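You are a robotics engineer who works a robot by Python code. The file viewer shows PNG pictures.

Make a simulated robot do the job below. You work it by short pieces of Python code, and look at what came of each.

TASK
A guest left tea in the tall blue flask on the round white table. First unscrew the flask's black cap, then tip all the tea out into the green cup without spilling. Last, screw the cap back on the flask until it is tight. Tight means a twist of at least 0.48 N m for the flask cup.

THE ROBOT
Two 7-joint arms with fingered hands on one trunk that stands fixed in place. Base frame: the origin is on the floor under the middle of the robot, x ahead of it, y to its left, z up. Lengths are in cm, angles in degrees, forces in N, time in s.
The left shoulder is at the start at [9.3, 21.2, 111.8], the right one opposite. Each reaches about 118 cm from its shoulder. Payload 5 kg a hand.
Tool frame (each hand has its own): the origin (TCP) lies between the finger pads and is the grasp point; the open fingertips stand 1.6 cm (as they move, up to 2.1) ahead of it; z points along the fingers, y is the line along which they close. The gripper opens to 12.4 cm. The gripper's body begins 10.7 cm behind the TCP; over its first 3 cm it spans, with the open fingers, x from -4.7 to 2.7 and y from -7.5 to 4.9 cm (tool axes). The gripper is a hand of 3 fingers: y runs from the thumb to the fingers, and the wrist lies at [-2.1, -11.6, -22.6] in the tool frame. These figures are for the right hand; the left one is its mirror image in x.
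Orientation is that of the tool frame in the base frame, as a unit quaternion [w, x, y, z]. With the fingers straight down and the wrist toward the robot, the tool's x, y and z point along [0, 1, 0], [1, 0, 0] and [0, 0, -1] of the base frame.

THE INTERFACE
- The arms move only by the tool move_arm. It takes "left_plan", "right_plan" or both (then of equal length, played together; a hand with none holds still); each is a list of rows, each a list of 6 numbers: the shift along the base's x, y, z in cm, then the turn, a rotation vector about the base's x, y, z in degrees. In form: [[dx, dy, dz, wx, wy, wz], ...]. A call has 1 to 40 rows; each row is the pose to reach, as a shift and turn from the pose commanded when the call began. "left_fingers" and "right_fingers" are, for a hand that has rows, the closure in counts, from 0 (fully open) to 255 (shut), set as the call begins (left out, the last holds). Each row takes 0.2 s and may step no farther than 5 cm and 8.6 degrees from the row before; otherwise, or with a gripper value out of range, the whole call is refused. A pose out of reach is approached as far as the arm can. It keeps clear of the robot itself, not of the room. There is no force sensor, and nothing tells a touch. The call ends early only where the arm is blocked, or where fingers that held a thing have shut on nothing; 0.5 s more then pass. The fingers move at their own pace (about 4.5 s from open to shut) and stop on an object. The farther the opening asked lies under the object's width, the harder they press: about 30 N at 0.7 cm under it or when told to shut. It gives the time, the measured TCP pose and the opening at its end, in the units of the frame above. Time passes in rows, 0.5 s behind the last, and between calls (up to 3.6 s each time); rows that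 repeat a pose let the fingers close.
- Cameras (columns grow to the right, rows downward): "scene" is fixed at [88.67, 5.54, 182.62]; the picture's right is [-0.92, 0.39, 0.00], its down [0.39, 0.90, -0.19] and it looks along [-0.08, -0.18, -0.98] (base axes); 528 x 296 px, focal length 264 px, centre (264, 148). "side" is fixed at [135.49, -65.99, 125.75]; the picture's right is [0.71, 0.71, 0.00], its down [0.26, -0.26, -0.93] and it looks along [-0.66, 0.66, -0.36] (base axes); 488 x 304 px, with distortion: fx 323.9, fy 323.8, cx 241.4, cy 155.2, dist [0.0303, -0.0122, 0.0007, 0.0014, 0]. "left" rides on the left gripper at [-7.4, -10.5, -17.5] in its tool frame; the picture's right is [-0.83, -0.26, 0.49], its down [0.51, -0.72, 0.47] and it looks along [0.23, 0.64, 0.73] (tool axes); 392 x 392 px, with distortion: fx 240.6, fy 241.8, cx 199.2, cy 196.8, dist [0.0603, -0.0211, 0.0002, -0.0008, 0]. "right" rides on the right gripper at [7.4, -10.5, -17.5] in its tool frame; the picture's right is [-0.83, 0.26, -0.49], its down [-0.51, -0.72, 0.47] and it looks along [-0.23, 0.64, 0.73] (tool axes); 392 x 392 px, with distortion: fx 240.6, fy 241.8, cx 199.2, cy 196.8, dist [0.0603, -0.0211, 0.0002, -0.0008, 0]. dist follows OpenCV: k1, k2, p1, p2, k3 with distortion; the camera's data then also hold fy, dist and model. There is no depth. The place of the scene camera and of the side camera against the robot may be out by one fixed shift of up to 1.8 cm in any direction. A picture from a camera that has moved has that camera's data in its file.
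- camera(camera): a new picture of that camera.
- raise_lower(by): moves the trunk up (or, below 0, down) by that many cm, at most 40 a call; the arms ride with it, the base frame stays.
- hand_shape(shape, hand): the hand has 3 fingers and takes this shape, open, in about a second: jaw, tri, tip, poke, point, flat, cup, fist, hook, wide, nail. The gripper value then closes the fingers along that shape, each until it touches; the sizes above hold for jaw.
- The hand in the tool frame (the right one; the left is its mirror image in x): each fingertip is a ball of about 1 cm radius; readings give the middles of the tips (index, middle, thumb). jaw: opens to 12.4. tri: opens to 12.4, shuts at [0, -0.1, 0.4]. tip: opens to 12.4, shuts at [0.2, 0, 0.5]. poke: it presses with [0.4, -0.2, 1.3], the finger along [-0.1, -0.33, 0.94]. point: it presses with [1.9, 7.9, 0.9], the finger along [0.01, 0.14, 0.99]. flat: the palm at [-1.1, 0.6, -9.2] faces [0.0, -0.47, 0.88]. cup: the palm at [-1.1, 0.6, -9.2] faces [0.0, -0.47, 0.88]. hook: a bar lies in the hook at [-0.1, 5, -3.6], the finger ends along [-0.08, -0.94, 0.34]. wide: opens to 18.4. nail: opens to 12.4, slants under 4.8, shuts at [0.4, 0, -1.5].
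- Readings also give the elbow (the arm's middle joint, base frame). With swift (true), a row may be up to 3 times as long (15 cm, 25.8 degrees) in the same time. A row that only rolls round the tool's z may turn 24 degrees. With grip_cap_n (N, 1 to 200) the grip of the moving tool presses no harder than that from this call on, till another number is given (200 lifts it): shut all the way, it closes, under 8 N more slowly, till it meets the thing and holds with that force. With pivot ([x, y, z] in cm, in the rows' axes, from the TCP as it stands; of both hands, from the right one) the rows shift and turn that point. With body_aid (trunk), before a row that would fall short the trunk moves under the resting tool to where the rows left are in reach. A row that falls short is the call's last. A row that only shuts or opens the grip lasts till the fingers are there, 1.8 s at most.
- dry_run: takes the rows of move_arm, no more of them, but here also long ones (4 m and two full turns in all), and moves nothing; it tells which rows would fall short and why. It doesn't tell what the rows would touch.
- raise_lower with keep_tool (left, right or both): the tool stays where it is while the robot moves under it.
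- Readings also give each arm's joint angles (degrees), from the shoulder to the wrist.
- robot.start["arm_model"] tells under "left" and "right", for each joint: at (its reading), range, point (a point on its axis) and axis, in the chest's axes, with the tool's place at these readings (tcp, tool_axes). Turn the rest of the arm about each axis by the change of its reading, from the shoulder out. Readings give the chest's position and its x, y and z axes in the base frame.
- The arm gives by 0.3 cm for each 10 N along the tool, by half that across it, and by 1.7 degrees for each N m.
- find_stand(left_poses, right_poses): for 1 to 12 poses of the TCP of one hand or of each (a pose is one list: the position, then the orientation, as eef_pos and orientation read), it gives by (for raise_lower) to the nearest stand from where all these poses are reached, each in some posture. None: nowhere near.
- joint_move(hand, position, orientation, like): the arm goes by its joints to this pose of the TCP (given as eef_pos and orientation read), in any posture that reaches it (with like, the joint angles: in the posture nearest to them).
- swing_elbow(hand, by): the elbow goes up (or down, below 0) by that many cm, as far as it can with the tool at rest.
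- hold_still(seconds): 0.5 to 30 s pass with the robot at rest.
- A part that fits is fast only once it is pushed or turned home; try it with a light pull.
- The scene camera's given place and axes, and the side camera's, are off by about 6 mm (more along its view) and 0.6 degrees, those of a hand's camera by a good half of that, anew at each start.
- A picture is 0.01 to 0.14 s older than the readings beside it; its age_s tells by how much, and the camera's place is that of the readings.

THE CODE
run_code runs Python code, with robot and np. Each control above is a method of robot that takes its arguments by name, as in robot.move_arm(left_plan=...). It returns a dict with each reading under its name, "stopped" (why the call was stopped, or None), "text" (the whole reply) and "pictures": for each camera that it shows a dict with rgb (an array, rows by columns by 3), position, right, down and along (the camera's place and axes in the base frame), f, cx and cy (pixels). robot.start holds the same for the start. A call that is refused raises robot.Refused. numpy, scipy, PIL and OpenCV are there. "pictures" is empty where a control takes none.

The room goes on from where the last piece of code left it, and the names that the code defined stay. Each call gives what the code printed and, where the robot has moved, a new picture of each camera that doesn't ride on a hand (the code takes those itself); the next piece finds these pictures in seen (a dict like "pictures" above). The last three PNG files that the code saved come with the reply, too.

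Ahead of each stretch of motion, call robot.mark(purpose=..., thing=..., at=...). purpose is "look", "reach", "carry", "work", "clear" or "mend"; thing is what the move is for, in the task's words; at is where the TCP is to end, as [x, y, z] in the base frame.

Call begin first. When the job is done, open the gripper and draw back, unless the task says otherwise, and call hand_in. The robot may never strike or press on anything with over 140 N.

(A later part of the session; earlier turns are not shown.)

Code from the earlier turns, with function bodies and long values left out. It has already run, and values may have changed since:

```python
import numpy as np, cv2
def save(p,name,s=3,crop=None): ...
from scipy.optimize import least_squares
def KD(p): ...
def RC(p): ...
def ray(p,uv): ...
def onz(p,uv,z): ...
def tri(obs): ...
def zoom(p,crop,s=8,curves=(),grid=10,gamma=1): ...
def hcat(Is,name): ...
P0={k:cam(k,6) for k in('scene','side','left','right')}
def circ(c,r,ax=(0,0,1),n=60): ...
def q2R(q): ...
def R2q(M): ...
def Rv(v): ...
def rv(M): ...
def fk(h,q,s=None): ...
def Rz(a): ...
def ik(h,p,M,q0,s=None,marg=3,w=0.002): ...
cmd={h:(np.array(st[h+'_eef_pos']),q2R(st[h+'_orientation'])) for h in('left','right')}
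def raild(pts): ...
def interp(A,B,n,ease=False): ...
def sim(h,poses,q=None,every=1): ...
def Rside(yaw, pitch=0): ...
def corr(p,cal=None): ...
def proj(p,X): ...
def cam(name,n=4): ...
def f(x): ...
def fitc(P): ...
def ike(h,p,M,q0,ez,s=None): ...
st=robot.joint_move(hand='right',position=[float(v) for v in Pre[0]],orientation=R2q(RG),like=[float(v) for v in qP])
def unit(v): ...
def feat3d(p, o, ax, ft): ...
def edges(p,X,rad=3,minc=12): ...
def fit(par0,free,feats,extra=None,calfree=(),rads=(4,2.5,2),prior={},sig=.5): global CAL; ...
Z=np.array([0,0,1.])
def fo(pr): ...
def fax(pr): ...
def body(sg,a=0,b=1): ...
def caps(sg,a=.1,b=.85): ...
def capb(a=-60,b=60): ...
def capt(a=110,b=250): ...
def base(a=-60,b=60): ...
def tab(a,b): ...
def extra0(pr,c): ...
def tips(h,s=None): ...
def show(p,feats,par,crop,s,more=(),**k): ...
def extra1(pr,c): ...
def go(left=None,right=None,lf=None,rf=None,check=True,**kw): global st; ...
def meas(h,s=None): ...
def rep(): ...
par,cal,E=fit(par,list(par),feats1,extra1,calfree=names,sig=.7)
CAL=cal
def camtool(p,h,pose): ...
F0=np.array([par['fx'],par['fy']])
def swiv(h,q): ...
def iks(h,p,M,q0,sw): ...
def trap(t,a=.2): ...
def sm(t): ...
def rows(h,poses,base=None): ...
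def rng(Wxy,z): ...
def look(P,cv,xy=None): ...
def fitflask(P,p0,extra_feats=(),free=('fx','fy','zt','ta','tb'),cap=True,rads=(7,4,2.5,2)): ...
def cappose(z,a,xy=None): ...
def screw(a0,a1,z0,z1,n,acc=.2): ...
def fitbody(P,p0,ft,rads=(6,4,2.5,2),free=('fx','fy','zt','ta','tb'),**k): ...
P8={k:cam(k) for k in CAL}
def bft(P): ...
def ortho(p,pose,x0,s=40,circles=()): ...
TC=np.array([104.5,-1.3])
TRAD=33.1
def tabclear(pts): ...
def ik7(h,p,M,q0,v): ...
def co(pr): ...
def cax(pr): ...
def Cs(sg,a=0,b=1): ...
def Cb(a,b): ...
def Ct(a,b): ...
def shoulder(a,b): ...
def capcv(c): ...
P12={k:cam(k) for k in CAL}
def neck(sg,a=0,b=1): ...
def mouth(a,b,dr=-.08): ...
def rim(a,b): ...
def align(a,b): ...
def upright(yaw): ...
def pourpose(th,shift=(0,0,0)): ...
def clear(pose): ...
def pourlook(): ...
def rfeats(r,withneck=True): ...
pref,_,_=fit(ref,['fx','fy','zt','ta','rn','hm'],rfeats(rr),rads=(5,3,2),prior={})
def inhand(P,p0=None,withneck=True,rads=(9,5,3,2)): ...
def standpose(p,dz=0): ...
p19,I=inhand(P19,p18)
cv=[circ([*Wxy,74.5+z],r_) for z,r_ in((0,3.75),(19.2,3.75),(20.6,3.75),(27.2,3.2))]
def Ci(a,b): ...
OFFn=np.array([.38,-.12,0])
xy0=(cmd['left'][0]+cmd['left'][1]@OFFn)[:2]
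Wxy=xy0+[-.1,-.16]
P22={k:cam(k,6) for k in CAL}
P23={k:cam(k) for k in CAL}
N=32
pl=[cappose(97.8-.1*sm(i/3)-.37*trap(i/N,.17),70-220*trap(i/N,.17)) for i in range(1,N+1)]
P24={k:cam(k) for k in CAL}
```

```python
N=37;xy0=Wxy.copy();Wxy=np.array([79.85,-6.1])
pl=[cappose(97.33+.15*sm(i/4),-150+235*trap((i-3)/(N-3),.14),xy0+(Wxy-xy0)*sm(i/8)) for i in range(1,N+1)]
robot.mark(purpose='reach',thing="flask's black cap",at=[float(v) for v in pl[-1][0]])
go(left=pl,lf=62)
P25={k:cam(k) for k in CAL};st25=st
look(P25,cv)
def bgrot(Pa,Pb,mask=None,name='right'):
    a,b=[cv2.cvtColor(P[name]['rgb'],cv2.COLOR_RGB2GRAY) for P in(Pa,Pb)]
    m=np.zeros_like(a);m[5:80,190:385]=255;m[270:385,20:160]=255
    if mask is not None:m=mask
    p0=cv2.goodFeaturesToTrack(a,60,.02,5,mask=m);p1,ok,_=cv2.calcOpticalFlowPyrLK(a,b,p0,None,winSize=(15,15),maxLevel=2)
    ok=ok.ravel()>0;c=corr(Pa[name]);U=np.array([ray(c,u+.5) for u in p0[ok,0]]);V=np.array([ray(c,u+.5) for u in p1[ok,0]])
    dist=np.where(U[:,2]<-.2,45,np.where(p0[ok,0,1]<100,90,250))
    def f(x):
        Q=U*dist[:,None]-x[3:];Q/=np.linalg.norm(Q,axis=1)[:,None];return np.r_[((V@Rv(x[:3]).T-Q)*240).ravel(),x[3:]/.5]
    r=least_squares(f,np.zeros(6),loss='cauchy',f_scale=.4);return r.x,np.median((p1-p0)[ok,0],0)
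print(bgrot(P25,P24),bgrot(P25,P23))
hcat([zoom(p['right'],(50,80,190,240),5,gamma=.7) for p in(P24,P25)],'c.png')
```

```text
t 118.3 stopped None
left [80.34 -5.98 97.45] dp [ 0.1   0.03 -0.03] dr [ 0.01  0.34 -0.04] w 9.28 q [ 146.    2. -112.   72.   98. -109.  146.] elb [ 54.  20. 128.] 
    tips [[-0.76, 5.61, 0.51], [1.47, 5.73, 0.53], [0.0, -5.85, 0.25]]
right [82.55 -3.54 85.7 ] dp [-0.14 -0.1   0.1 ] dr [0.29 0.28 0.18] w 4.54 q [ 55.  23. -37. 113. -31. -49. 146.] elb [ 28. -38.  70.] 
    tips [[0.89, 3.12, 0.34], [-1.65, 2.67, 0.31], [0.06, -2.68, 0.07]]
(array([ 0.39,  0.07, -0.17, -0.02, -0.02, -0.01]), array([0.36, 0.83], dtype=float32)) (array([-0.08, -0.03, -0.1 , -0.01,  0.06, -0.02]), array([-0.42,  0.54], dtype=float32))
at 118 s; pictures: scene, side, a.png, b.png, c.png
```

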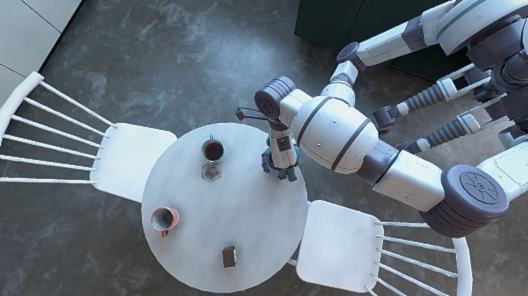

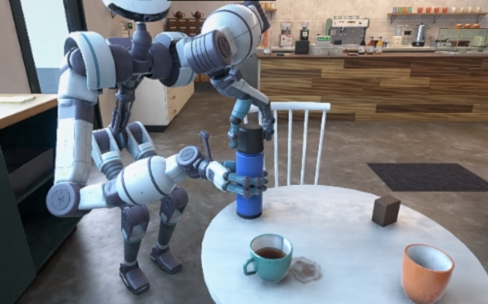

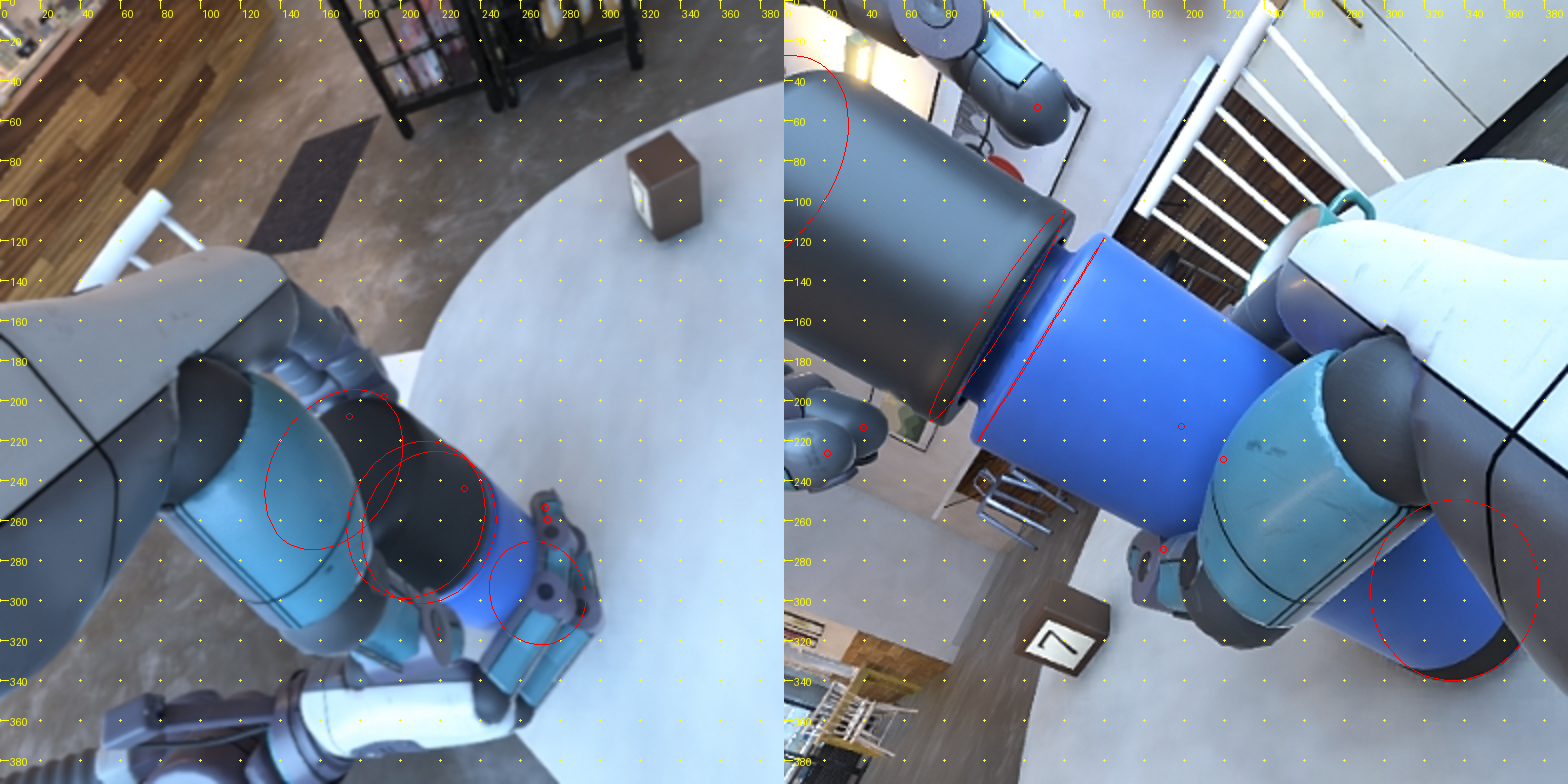

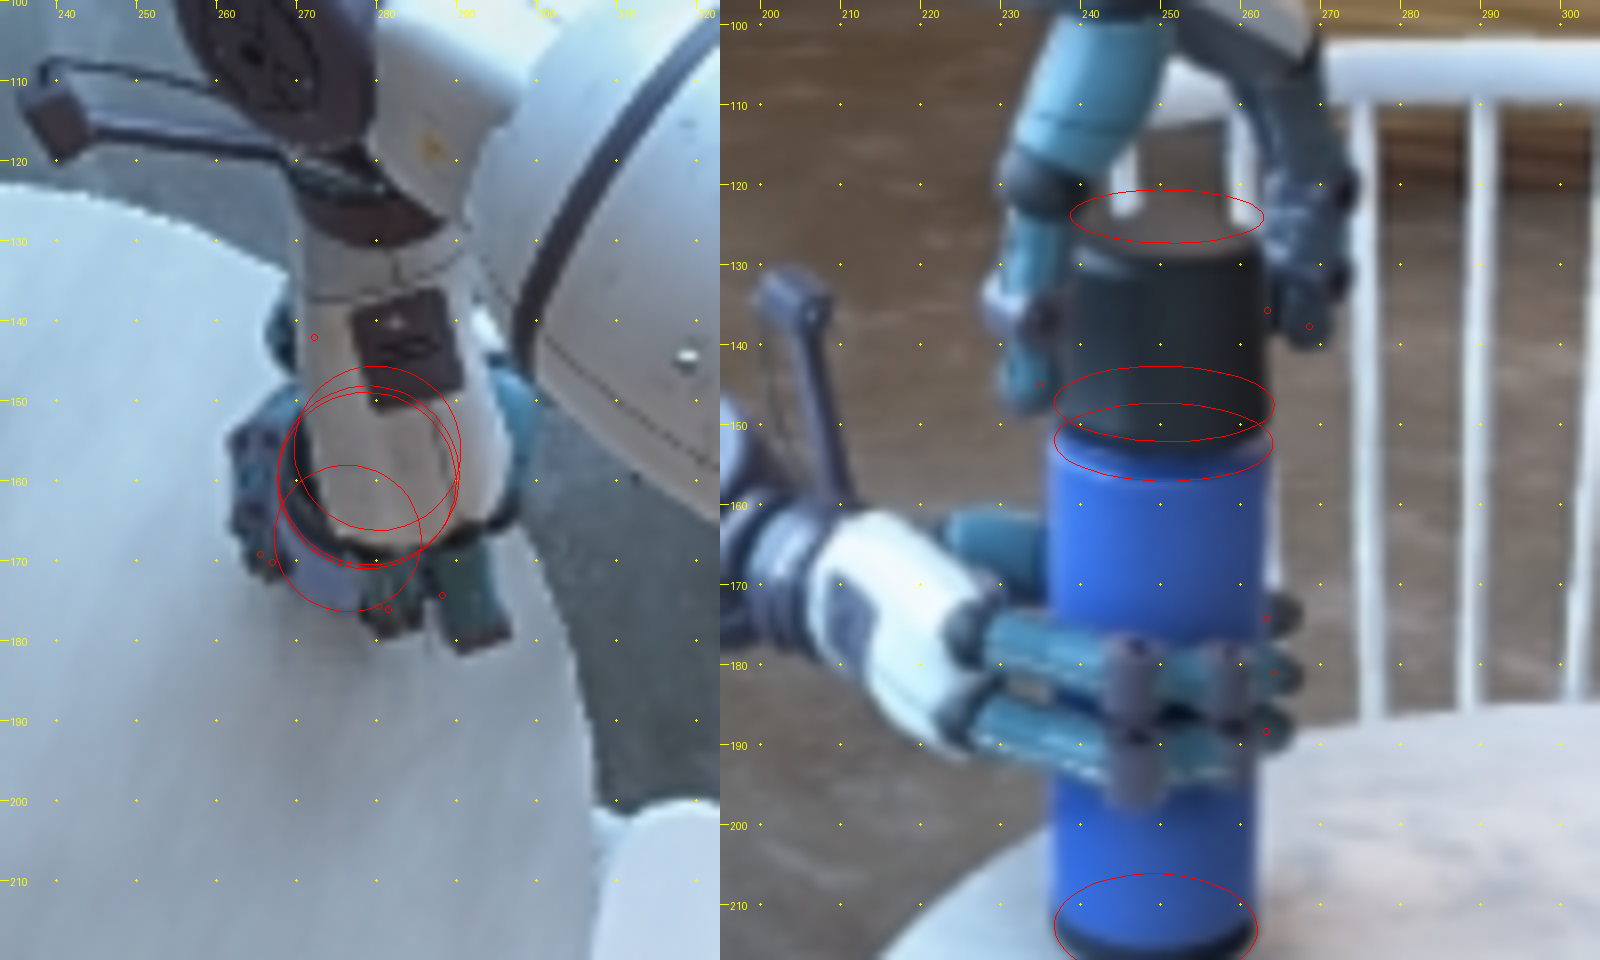

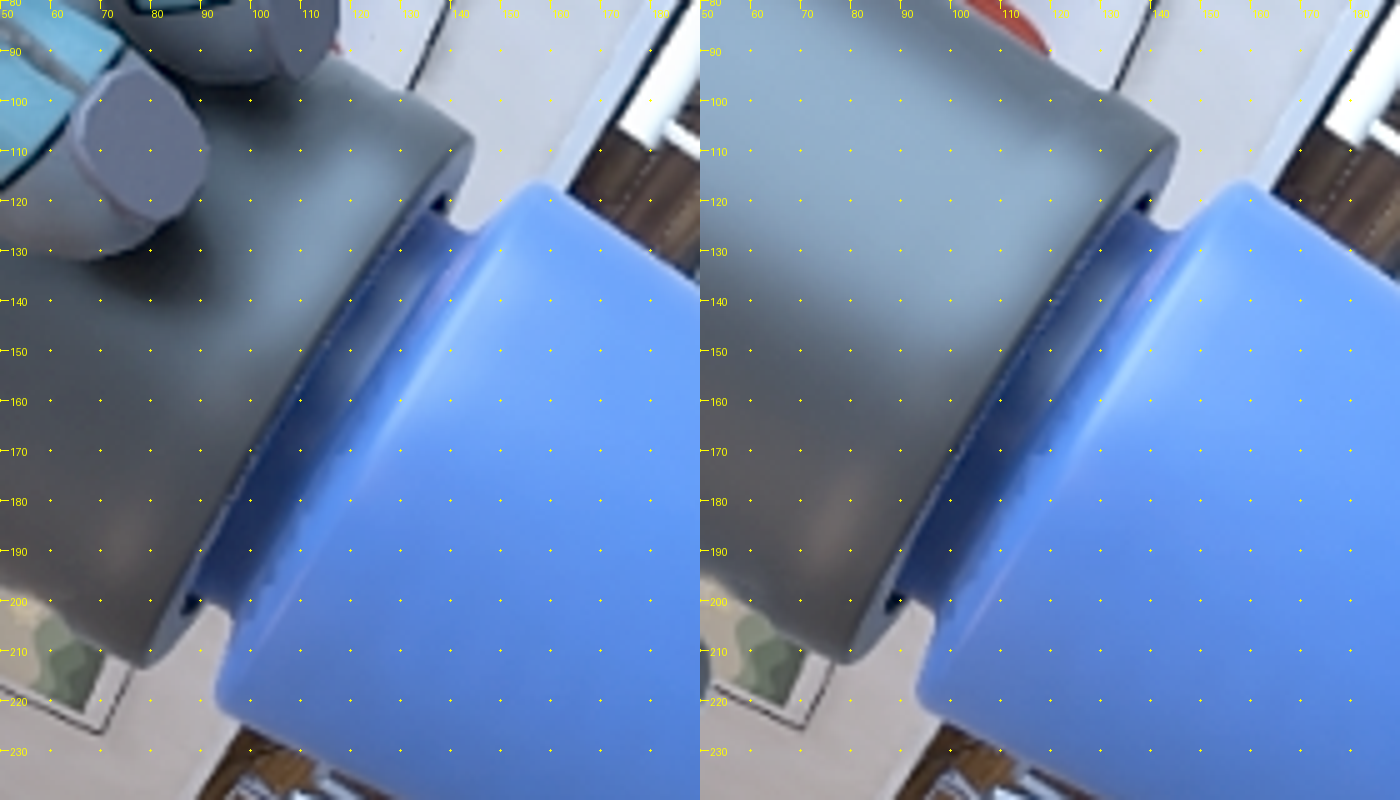

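```python
OFF=np.array([.33,-.1,0]);Wxy=np.array([79.91,-6.08])
go(left=[cappose(97.48,85)],lf=255)
P26={k:cam(k) for k in CAL};print(bgrot(P25,P26))
N=23;pl=[cappose(97.48-.05*sm(i/3)-.22*trap(i/N,.2),85-150*trap(i/N,.2)) for i in range(1,N+1)]
robot.mark(purpose='work',thing="flask's black cap",at=[float(v) for v in pl[-1][0]])
go(left=pl)
P27={k:cam(k) for k in CAL};st27=st;print(bgrot(P25,P27))
look(P27,cv)
hcat([zoom(p['right'],(50,80,190,240),5,gamma=.7) for p in(P26,P27)],'c.png')
```

```text
t 120.4 stopped None
left [80.33 -5.99 97.42] dp [ 0.08  0.02 -0.06] dr [-0.09  0.46 -0.04] w 6.1 q [ 146.    2. -112.   72.   98. -109.  146.] elb [ 54.  20. 128.] 
    tips [[-0.91, 3.99, 0.52], [1.52, 4.01, 0.53], [0.01, -4.57, 0.32]]
right [82.54 -3.53 85.7 ] dp [-0.15 -0.09  0.1 ] dr [0.29 0.28 0.18] w 4.54 q [ 55.  23. -37. 113. -31. -49. 146.] elb [ 28. -38.  70.] 
    tips [[0.89, 3.12, 0.34], [-1.65, 2.67, 0.31], [0.06, -2.68, 0.07]]
(array([-0.  , -0.02, -0.06, -0.01,  0.03,  0.  ]), array([-0.09,  0.28], dtype=float32))
t 125.4 stopped None
left [79.67 -6.33 97.25] dp [ 0.02 -0.02  0.04] dr [-0.17 -0.27  1.6 ] w 6.0 q [137.  30. -98.  91. 103. -51.  -4.] elb [ 52.  42. 121.] 
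    tips [[-0.87, 3.99, 0.46], [1.58, 3.95, 0.56], [-0.54, -4.49, 0.43]]
right [82.56 -3.56 85.69] dp [-0.13 -0.12  0.09] dr [ 0.3   0.12 -1.56] w 4.34 q [ 54.  22. -37. 113. -33. -51. 146.] elb [ 27. -37.  70.] 
    tips [[0.85, 3.22, 0.38], [-1.58, 2.49, 0.31], [0.1, -2.49, 0.13]]
(array([ 0.03, -0.07, -1.77, -0.08,  0.51, -0.04]), array([-5.34,  8.44], dtype=float32))
at 125 s; pictures: scene, side, a.png, b.png, c.png
```

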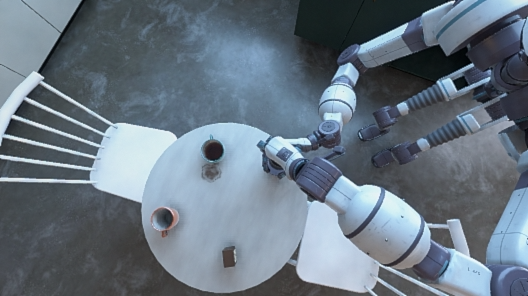

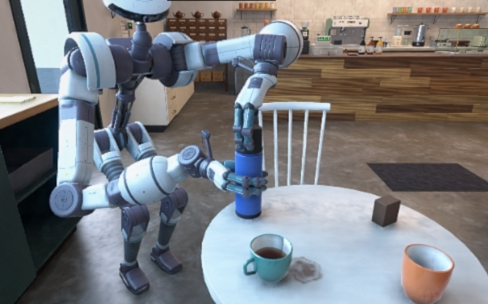

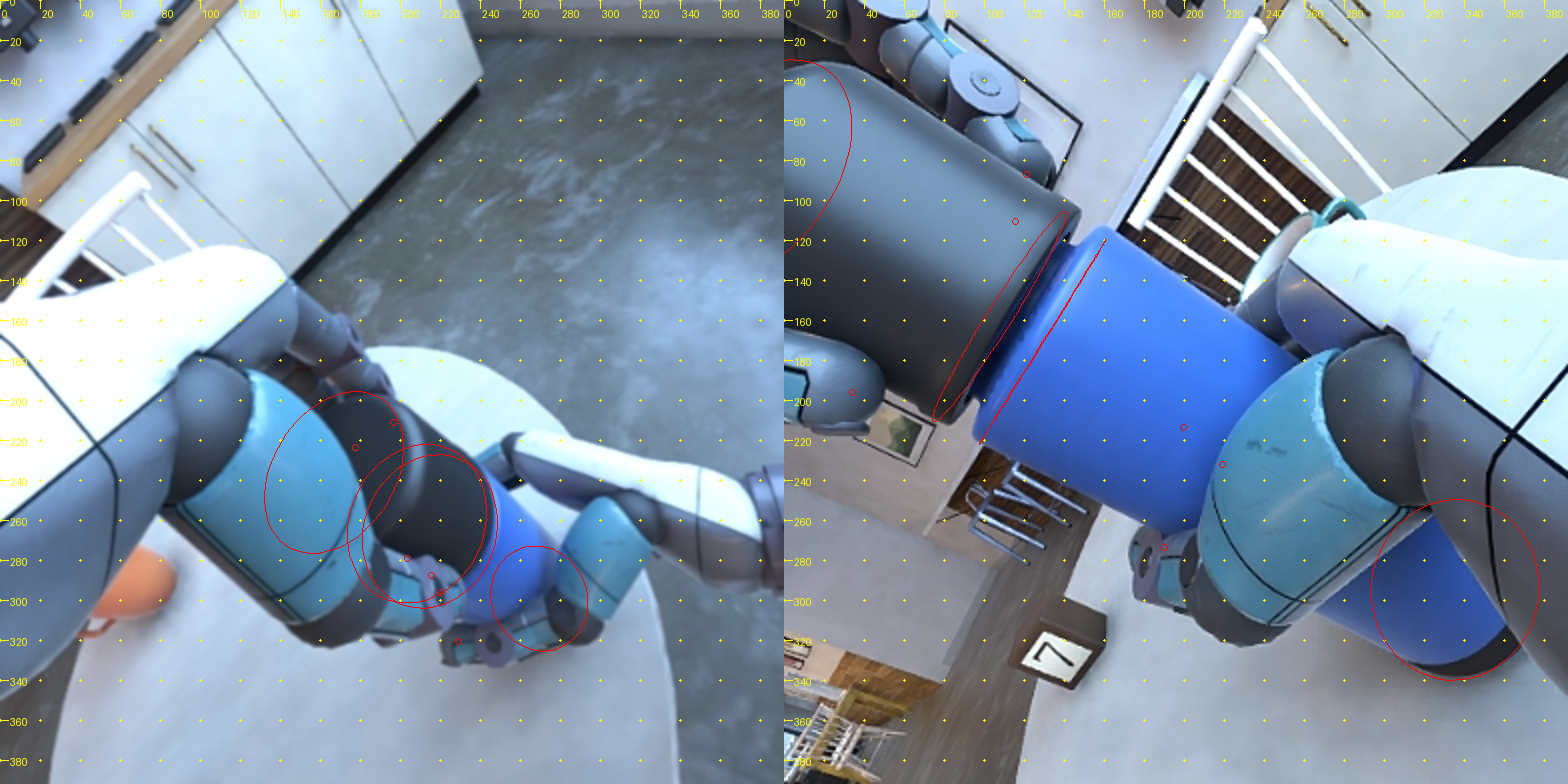

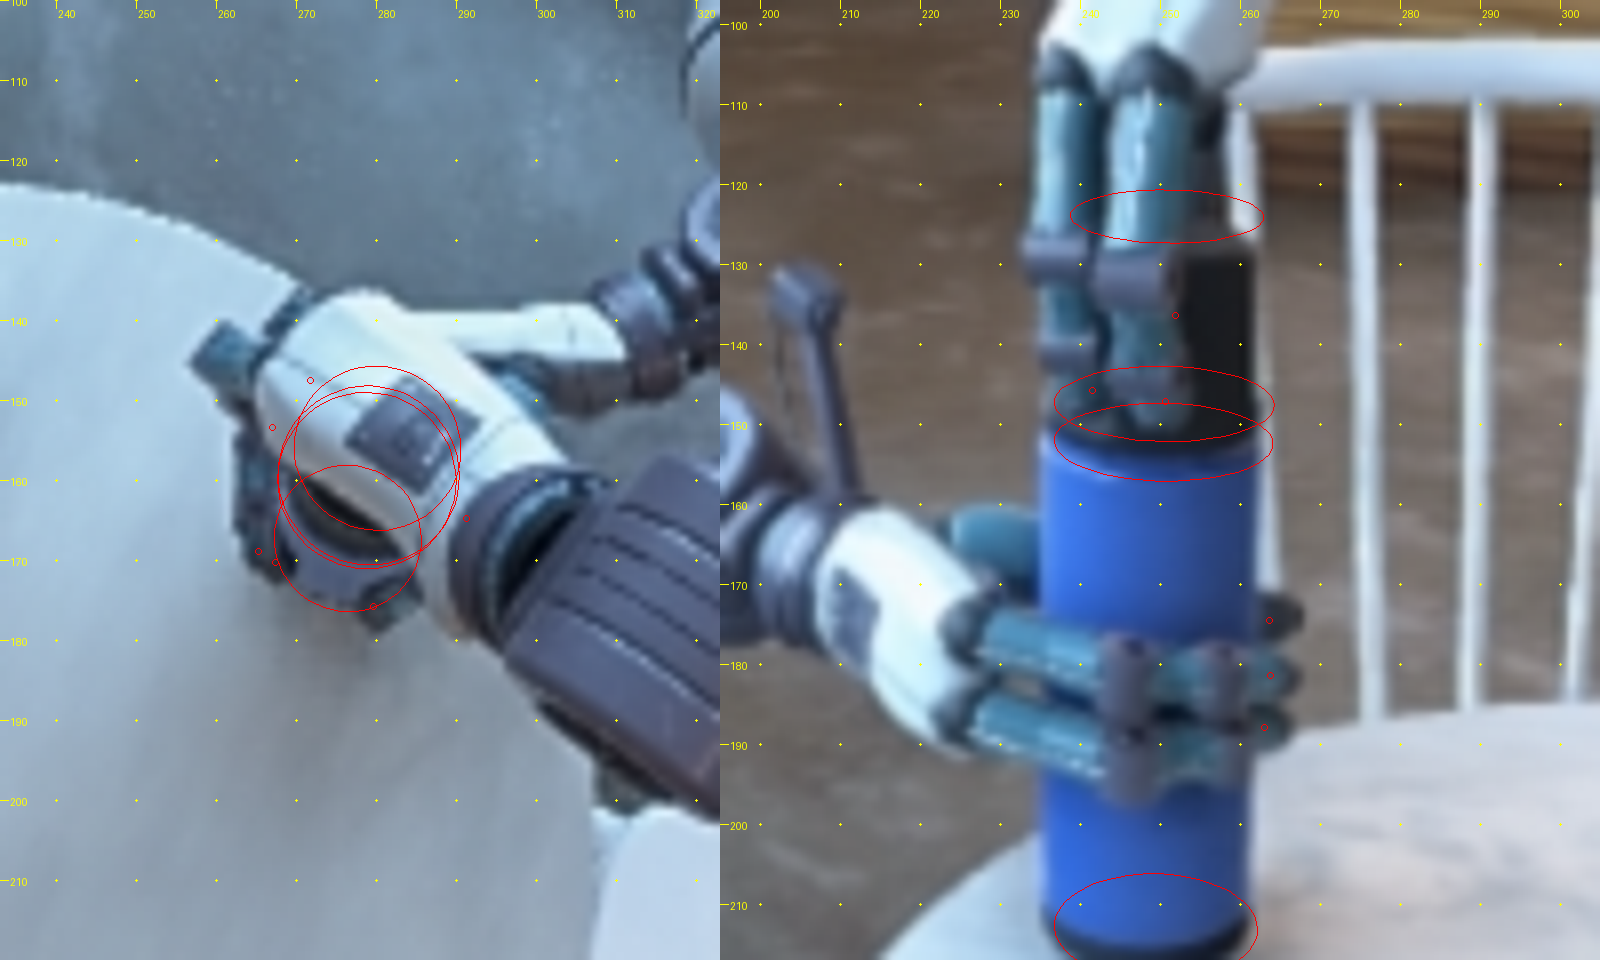

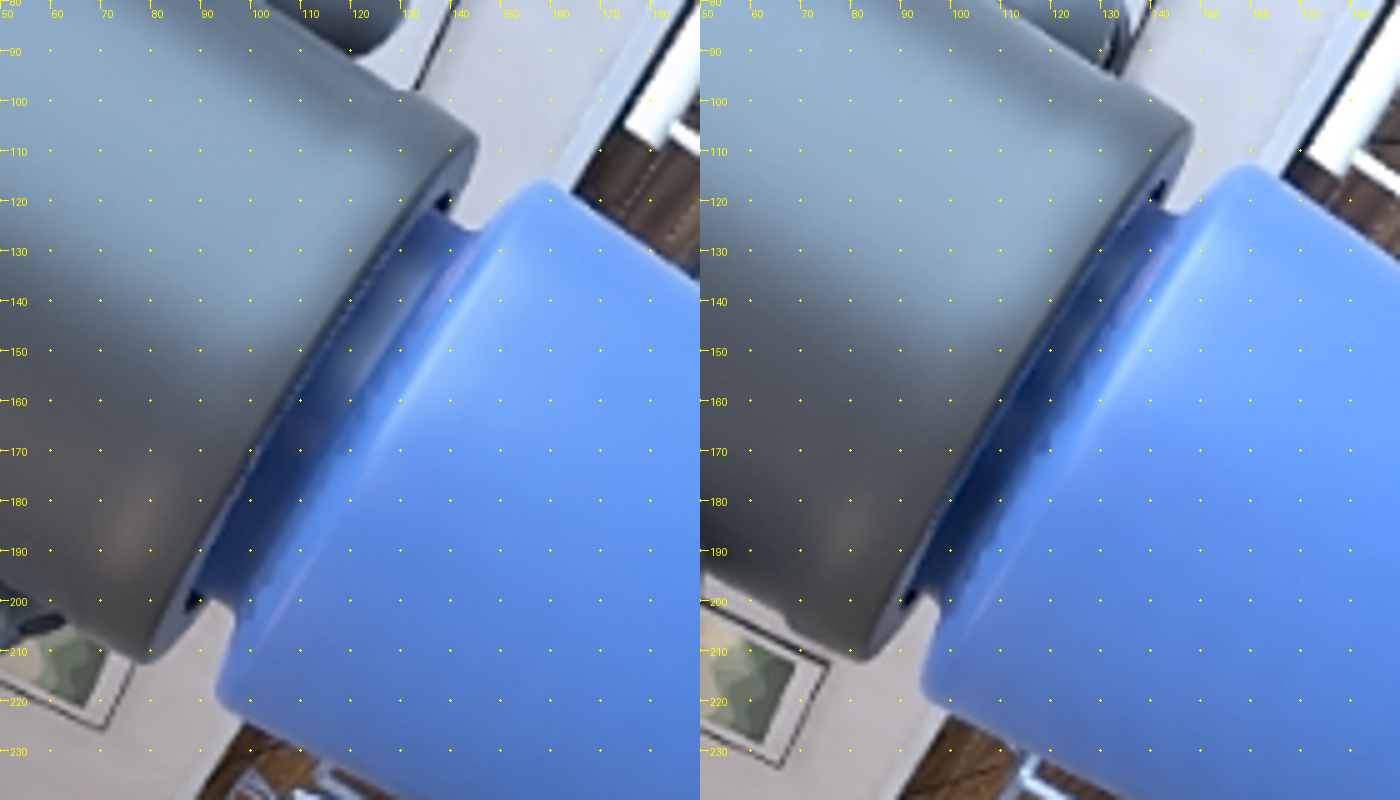

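```python
def armpts(q):
    pts=fk('right',q)[2];a=unit(pts[4]-pts[5]);q2=np.array(q,float);q2[5]+=1
    j6=unit(rv(fk('right',q2)[1]@fk('right',q)[1].T))
    cs=[circ(pts[5]+a*d_,r_,a,24) for d_,r_ in((5,5.2),(9,5.2),(11,6.3),(13,6.7),(17,6.8),(21,6.6),(24,5.8),(28,4.5))]+[circ(pts[5]+j6*s_,3.9,j6,24) for s_ in(-5.5,5.5)]
    return cs
def tclear(q):
    Q=np.vstack(armpts(q));return np.hypot(np.maximum(np.linalg.norm(Q[:,:2]-TC,axis=1)-TRAD,0),np.maximum(Q[:,2]-74.55,0)).min()
hcat([zoom(corr(P27['side']),(80,120,240,230),8,armpts(st['right_joint angles']),grid=20)],'a.png')
p27,I=inhand(P27,p19,False,(5,3,2));p26,I=inhand(P26,p19,False,(5,3,2))
Gs=standpose(p27);b0=fo(pref)
for xy in[(102.6,8),(101.2,7.6)]:
  for dy in(-35,-25,-15,0,15):
    Pz=(np.array([*xy,b0[2]])+Rz(dy)@(Gs[0]-b0),Rz(dy)@Gs[1]);q=np.array(st['right_joint angles'])
    for P_ in interp(Gs,Pz,5):q,e=ik('right',*P_,q)
    o=[]
    for sw in(0,10,20,30,45):
        q=iks('right',*Pz,q,sw);o.append((sw,round(float(tclear(q)),1),round(q[1]),round(q[6])))
    print(xy,dy,o,robot.dry_run(right_plan=rows('right',interp(Gs,Pz,8)))['text'][:60])
```

```text
{'fx': (79.18, 0.37), 'fy': (-6.71, 0.09), 'zt': (74.66, 0.49), 'ta': (-2.54, 0.39), 'tb': (1.47, 1.47)}
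res [('ri', 11, -0.0), ('ri', 12, 0.1), ('ri', 12, -1.3), ('ri', 9, 0.0)]
  base [-0.59 -0.68  0.13] mouth [0.06 0.24 0.1 ]
{'fx': (79.34, 0.39), 'fy': (-6.42, 0.09), 'zt': (74.53, 0.5), 'ta': (-2.15, 0.41), 'tb': (1.58, 1.52)}
res [('ri', 12, -0.0), ('ri', 12, 0.0), ('ri', 12, -1.0), ('ri', 10, -0.1)]
  base [-0.44 -0.39 -0.  ] mouth [ 0.27  0.36 -0.03]
(102.6, 8) -35 [(0, 2.7, -21, 172), (10, 2.5, -18, 173), (20, 2.7, -15, 174), (30, 2.9, -12, 176), (45, 3.7, -9, 180)] every row is in reach
right fingertips at the last pose, as 
(102.6, 8) -25 [(0, 1.7, -18, 164), (10, 1.6, -14, 166), (20, 1.7, -11, 168), (30, 2.1, -7, 171), (45, 2.9, -3, 176)] every row is in reach
right fingertips at the last pose, as 
(102.6, 8) -15 [(0, 1.1, -16, 155), (10, 0.9, -11, 159), (20, 1.1, -7, 162), (30, 1.5, -3, 166), (45, 2.4, 1, 173)] every row is in reach
right fingertips at the last pose, as 
(102.6, 8) 0 [(0, 0.5, -12, 133), (10, 0.4, -8, 142), (20, 0.7, -3, 150), (30, 1.1, 1, 157), (45, 2.1, 7, 167)] every row is in reach
right fingertips at the last pose, as 
(102.6, 8) 15 [(0, 0.2, -10, 83), (10, 0.3, -5, 101), (20, 0.6, 0, 120), (30, 1.0, 5, 136), (45, 2.1, 10, 158)] every row is in reach
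right fingertips at the last pose, as 
(101.2, 7.6) -35 [(0, 2.4, -21, 169), (10, 2.2, -17, 170), (20, 2.2, -14, 172), (30, 2.5, -11, 174), (45, 3.3, -7, 178)] every row is in reach
right fingertips at the last pose, as 
(101.2, 7.6) -25 [(0, 1.8, -18, 162), (10, 1.6, -13, 164), (20, 1.6, -10, 166), (30, 1.8, -6, 169), (45, 2.7, -2, 175)] every row is in reach
right fingertips at the last pose, as 
(101.2, 7.6) -15 [(0, 1.5, -15, 153), (10, 1.1, -11, 157), (20, 1.0, -6, 161), (30, 1.4, -2, 165), (45, 2.3, 3, 172)] every row is in reach
right fingertips at the last pose, as 
(101.2, 7.6) 0 [(0, 1.0, -12, 130), (10, 0.7, -7, 140), (20, 0.7, -2, 148), (30, 1.0, 2, 156), (45, 2.0, 8, 166)] every row is in reach
right fingertips at the last pose, as 
(101.2, 7.6) 15 [(0, 0.4, -9, 83), (10, 0.1, -4, 101), (20, 0.3, 1, 119), (30, 0.9, 6, 135), (45, 1.9, 12, 156)] every row is in reach
right fingertips at the last pose, as
at 125 s; pictures: scene, side, a.png
```

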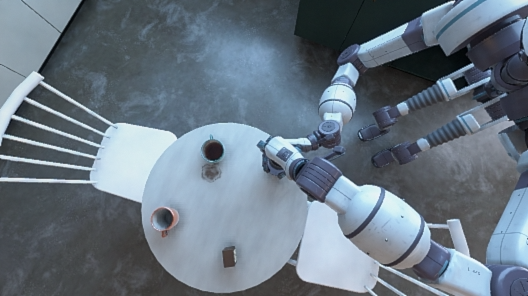

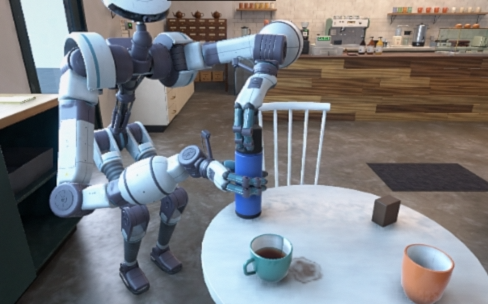

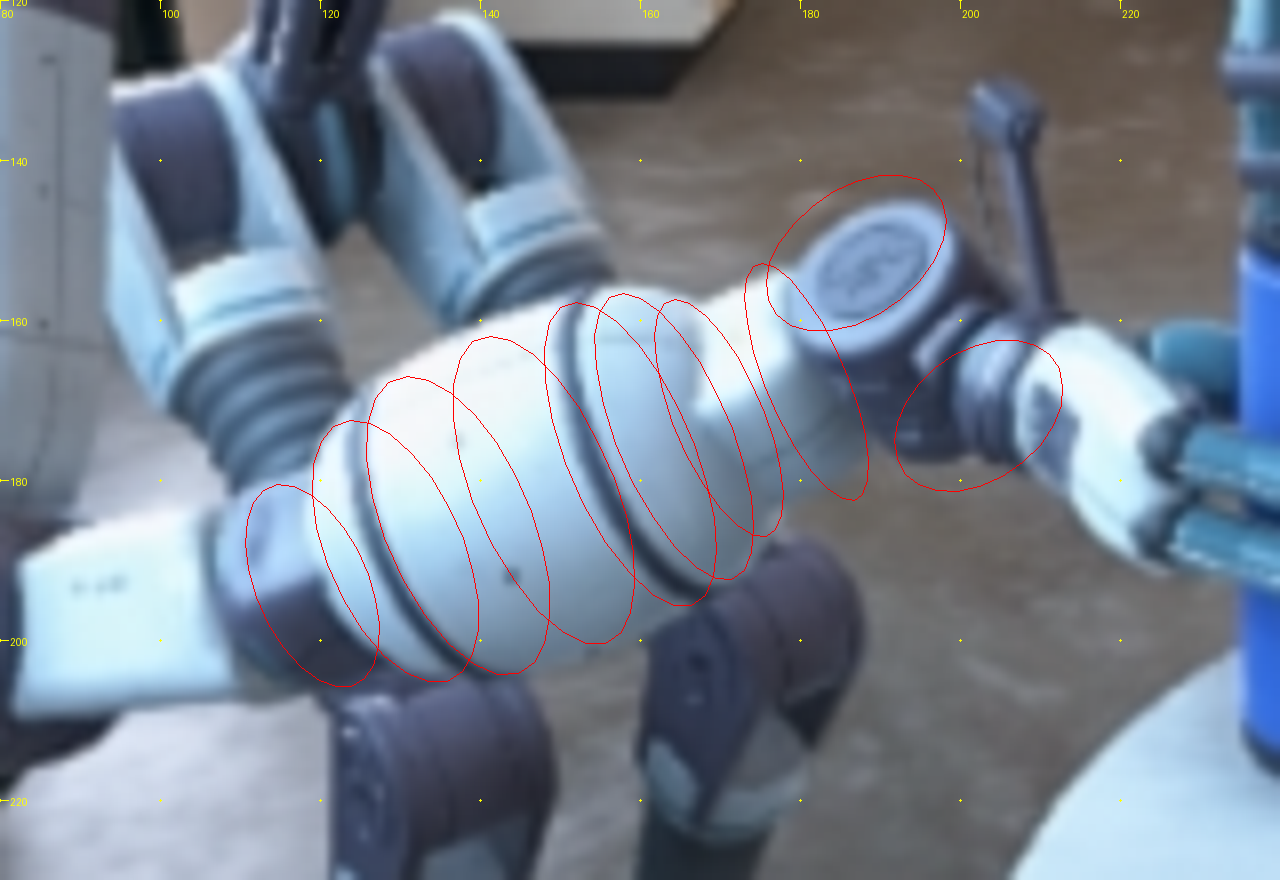

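```python
A=cmd['right'];RB=(A[0]-15*A[1][:,2]+[0,0,4],A[1])
robot.mark(purpose='clear',thing='blue flask',at=[float(v) for v in RB[0]])
go(right=[A],rf=0)
assert st['right_width']>8.5
l0,M0=cmd['left'];dest=np.array([101.8,7.9]);sh=np.r_[dest-np.array([79.65,-6.2]),0];N=22;pl=[];pr=[]
for i in range(1,N+1):
    t=i/N;pl.append((l0+sh*sm((t-.15)/.68)+Z*(2*min(sm(t/.25),sm((1-t)/.3))-.15*sm(t)),M0))
    pr.append((A[0]+(RB[0]-A[0])*sm(t/.65),A[1]))
robot.mark(purpose='carry',thing='blue flask',at=[float(v) for v in pl[-1][0]])
go(left=pl,right=pr)
P28={k:cam(k) for k in CAL}
cv=[circ([*dest,74.4+z],r_) for z,r_ in((0,3.75),(20,3.75),(26.6,3.2))]
look(P28,cv,[*dest,90])
r,d=P28['right'],P28['side']
p28,_,_=fit(dict(par,fx=dest[0],fy=dest[1]),['fx','fy','zt','ta','tb'],[(d,body(1)),(d,body(-1)),(d,base()),(r,body(1,.3,1)),(r,body(-1,.3,1))],rads=(4,3,2))
```

```text
t 128.7 stopped None
left [79.6  -6.33 97.21] dp [-0.05 -0.02 -0.  ] dr [-0.17 -0.27 -0.18] w 5.91 q [137.  30. -98.  91. 104. -51.  -6.] elb [ 52.  42. 121.] 
    tips [[-0.78, 3.91, 0.49], [1.65, 4.0, 0.49], [0.13, -4.55, 0.3]]
right [82.79 -3.42 85.54] dp [ 0.1   0.02 -0.06] dr [0.24 0.18 0.08] w 11.73 q [ 55.  23. -37. 113. -31. -49. 146.] elb [ 27. -38.  70.] 
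    tips [[0.92, 7.03, 0.38], [-1.62, 7.14, 0.6], [-0.03, -7.19, 0.17]]
t 133.7 stopped None
left [101.91   7.71  97.33] dp [ 0.11 -0.08  0.27] dr [ 0.39 -0.15  0.18] w 5.91 q [130.  15. -89.  34. 118. -69. -49.] elb [ 56.  30. 116.] 
    tips [[-0.78, 3.91, 0.49], [1.52, 3.87, 0.56], [0.04, -4.61, 0.38]]
right [ 71.21 -12.98  90.19] dp [-0.01  0.1  -0.08] dr [-0.03 -0.26  0.02] w 11.74 q [ 43.  38. -30. 133. -26. -53. 147.] elb [ 18. -49.  74.] 
    tips [[0.92, 7.03, 0.38], [-1.62, 7.14, 0.6], [-0.03, -7.19, 0.17]]
{'fx': (101.78, 0.17), 'fy': (8.71, 0.19), 'zt': (74.3, 0.15), 'ta': (0.94, 0.85), 'tb': (0.12, 0.81)}
res [('si', 12, 0.2), ('si', 12, -0.4), ('si', 12, 0.0), ('ri', 12, 0.1), ('ri', 11, -0.1)]
at 136 s; pictures: scene, side, a.png, b.png
```

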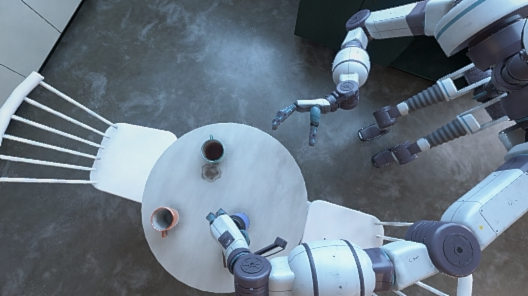

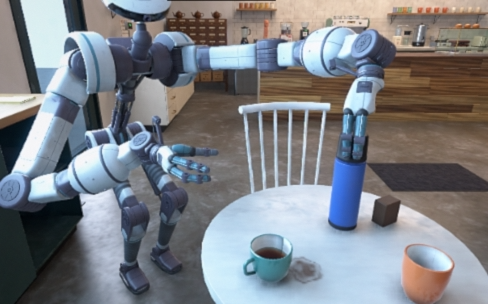

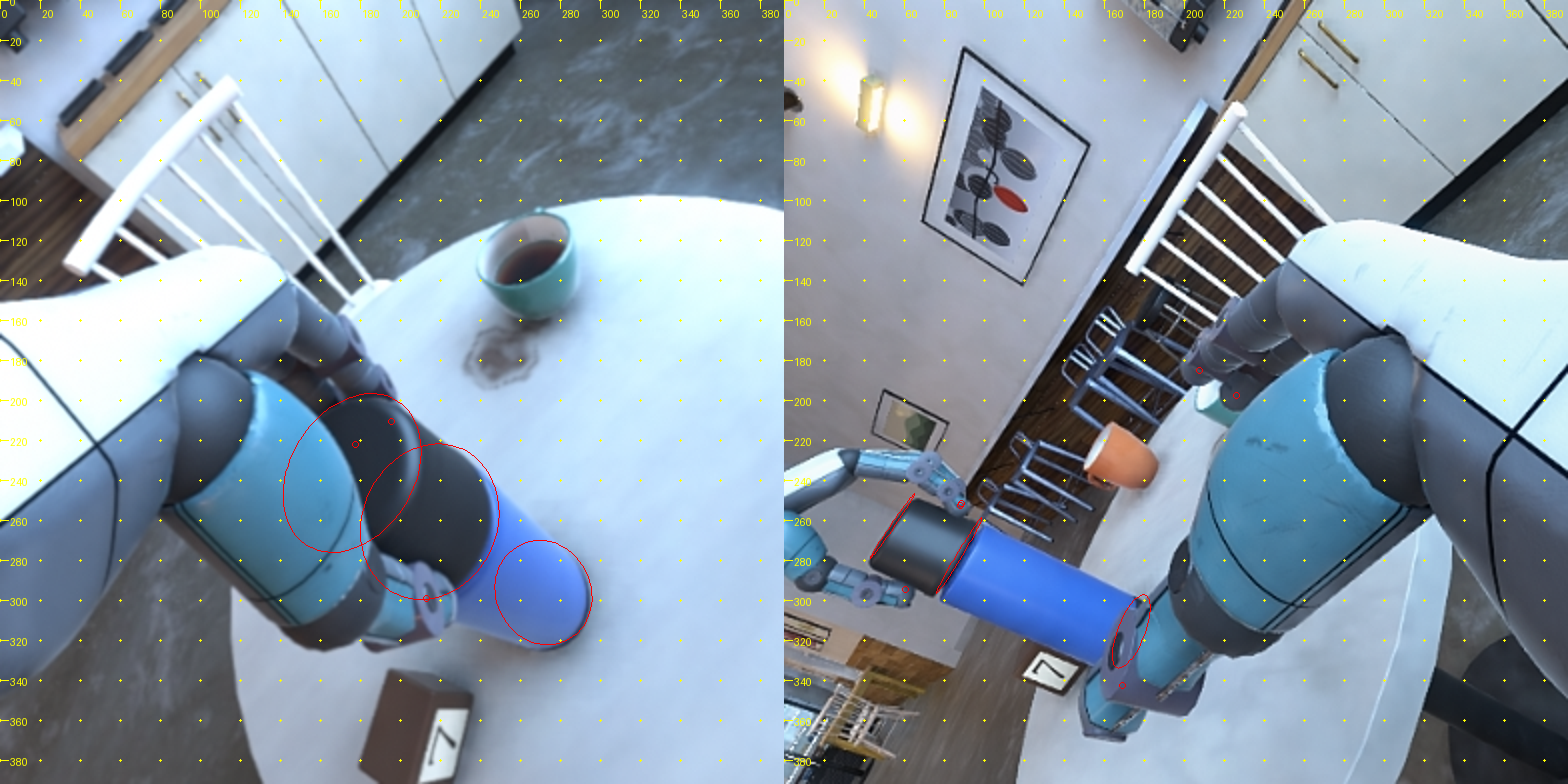

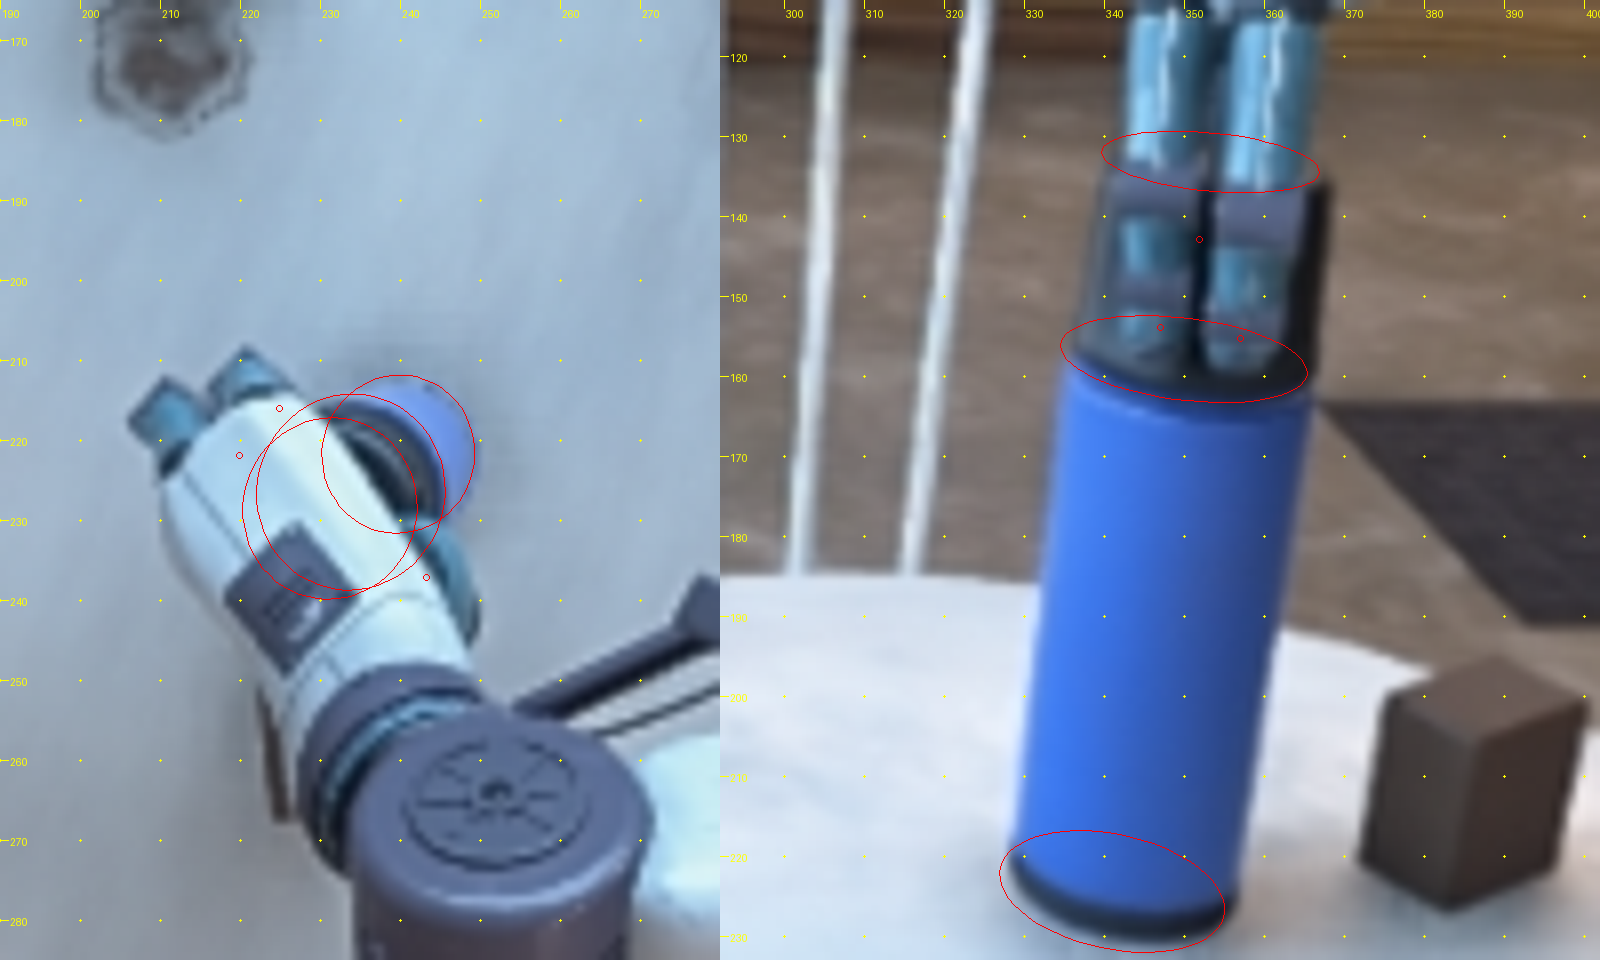

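```python
l0,M0=cmd['left'];N=20;pl=[]
for i in range(1,N+1):
    t=(i-5)/(N-5);pl.append((l0+Z*(.2*sm(i/2)+13*sm(t/.75))+np.array([-19,7,0])*sm((t-.36)/.64),M0))
robot.mark(purpose='clear',thing="flask's black cap",at=[float(v) for v in pl[-1][0]])
go(left=pl,lf=0)
P29={k:cam(k,6) for k in CAL}
hcat([zoom(P['side'],(230,120,410,295),4,grid=20) for P in(P0,P29)],'a.png')
hcat([zoom(P['scene'],(130,115,320,296),4,grid=20) for P in(P0,P29)],'b.png')
for P,xy in((P0,F0),(P29,(101.8,8.5))):
    d,s_=P['side'],P['scene'];fit(dict(par,fx=xy[0],fy=xy[1],zt=74.4),['fx','fy','h0'],[(d,body(1)),(d,body(-1)),(d,base()),(d,capb()),(d,caps(1)),(s_,capt(100,260))],rads=(3,2))
hcat([zoom(P0['side'],(332,125,377,175),14,gamma=.7),zoom(P29['side'],(329,125,374,175),14,gamma=.7)],'c.png')
```

```text
t 141.0 stopped None
left [ 82.86  14.82 110.2 ] dp [ 0.06  0.03 -0.06] dr [ 0.39 -0.15  0.18] w 11.77 q [142.  44. -90.  83. 116. -69. -25.] elb [ 45.  51. 123.] 
    tips [[-0.91, 7.02, 0.45], [1.63, 7.13, 0.5], [0.0, -7.23, 0.18]]
right [ 71.23 -12.97  90.17] dp [ 0.01  0.11 -0.1 ] dr [ 0.02 -0.16  0.06] w 11.74 q [ 43.  38. -30. 133. -26. -53. 147.] elb [ 18. -49.  74.] 
    tips [[0.92, 7.03, 0.38], [-1.62, 7.14, 0.6], [-0.03, -7.19, 0.17]]
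{'fx': (102.7, 0.07), 'fy': (8.04, 0.13), 'h0': (19.87, 0.17)}
res [('si', 12, 0.2), ('si', 12, -0.7), ('si', 12, 0.2), ('si', 11, -0.2), ('si', 8, 0.0), ('sc', 12, -0.1)]
{'fx': (101.84, 0.07), 'fy': (8.37, 0.13), 'h0': (19.87, 0.15)}
res [('si', 12, 0.2), ('si', 12, -0.7), ('si', 12, 0.1), ('si', 12, 0.0), ('si', 8, -0.0), ('sc', 12, -0.1)]
at 145 s; pictures: scene, side, a.png, b.png, c.png
```

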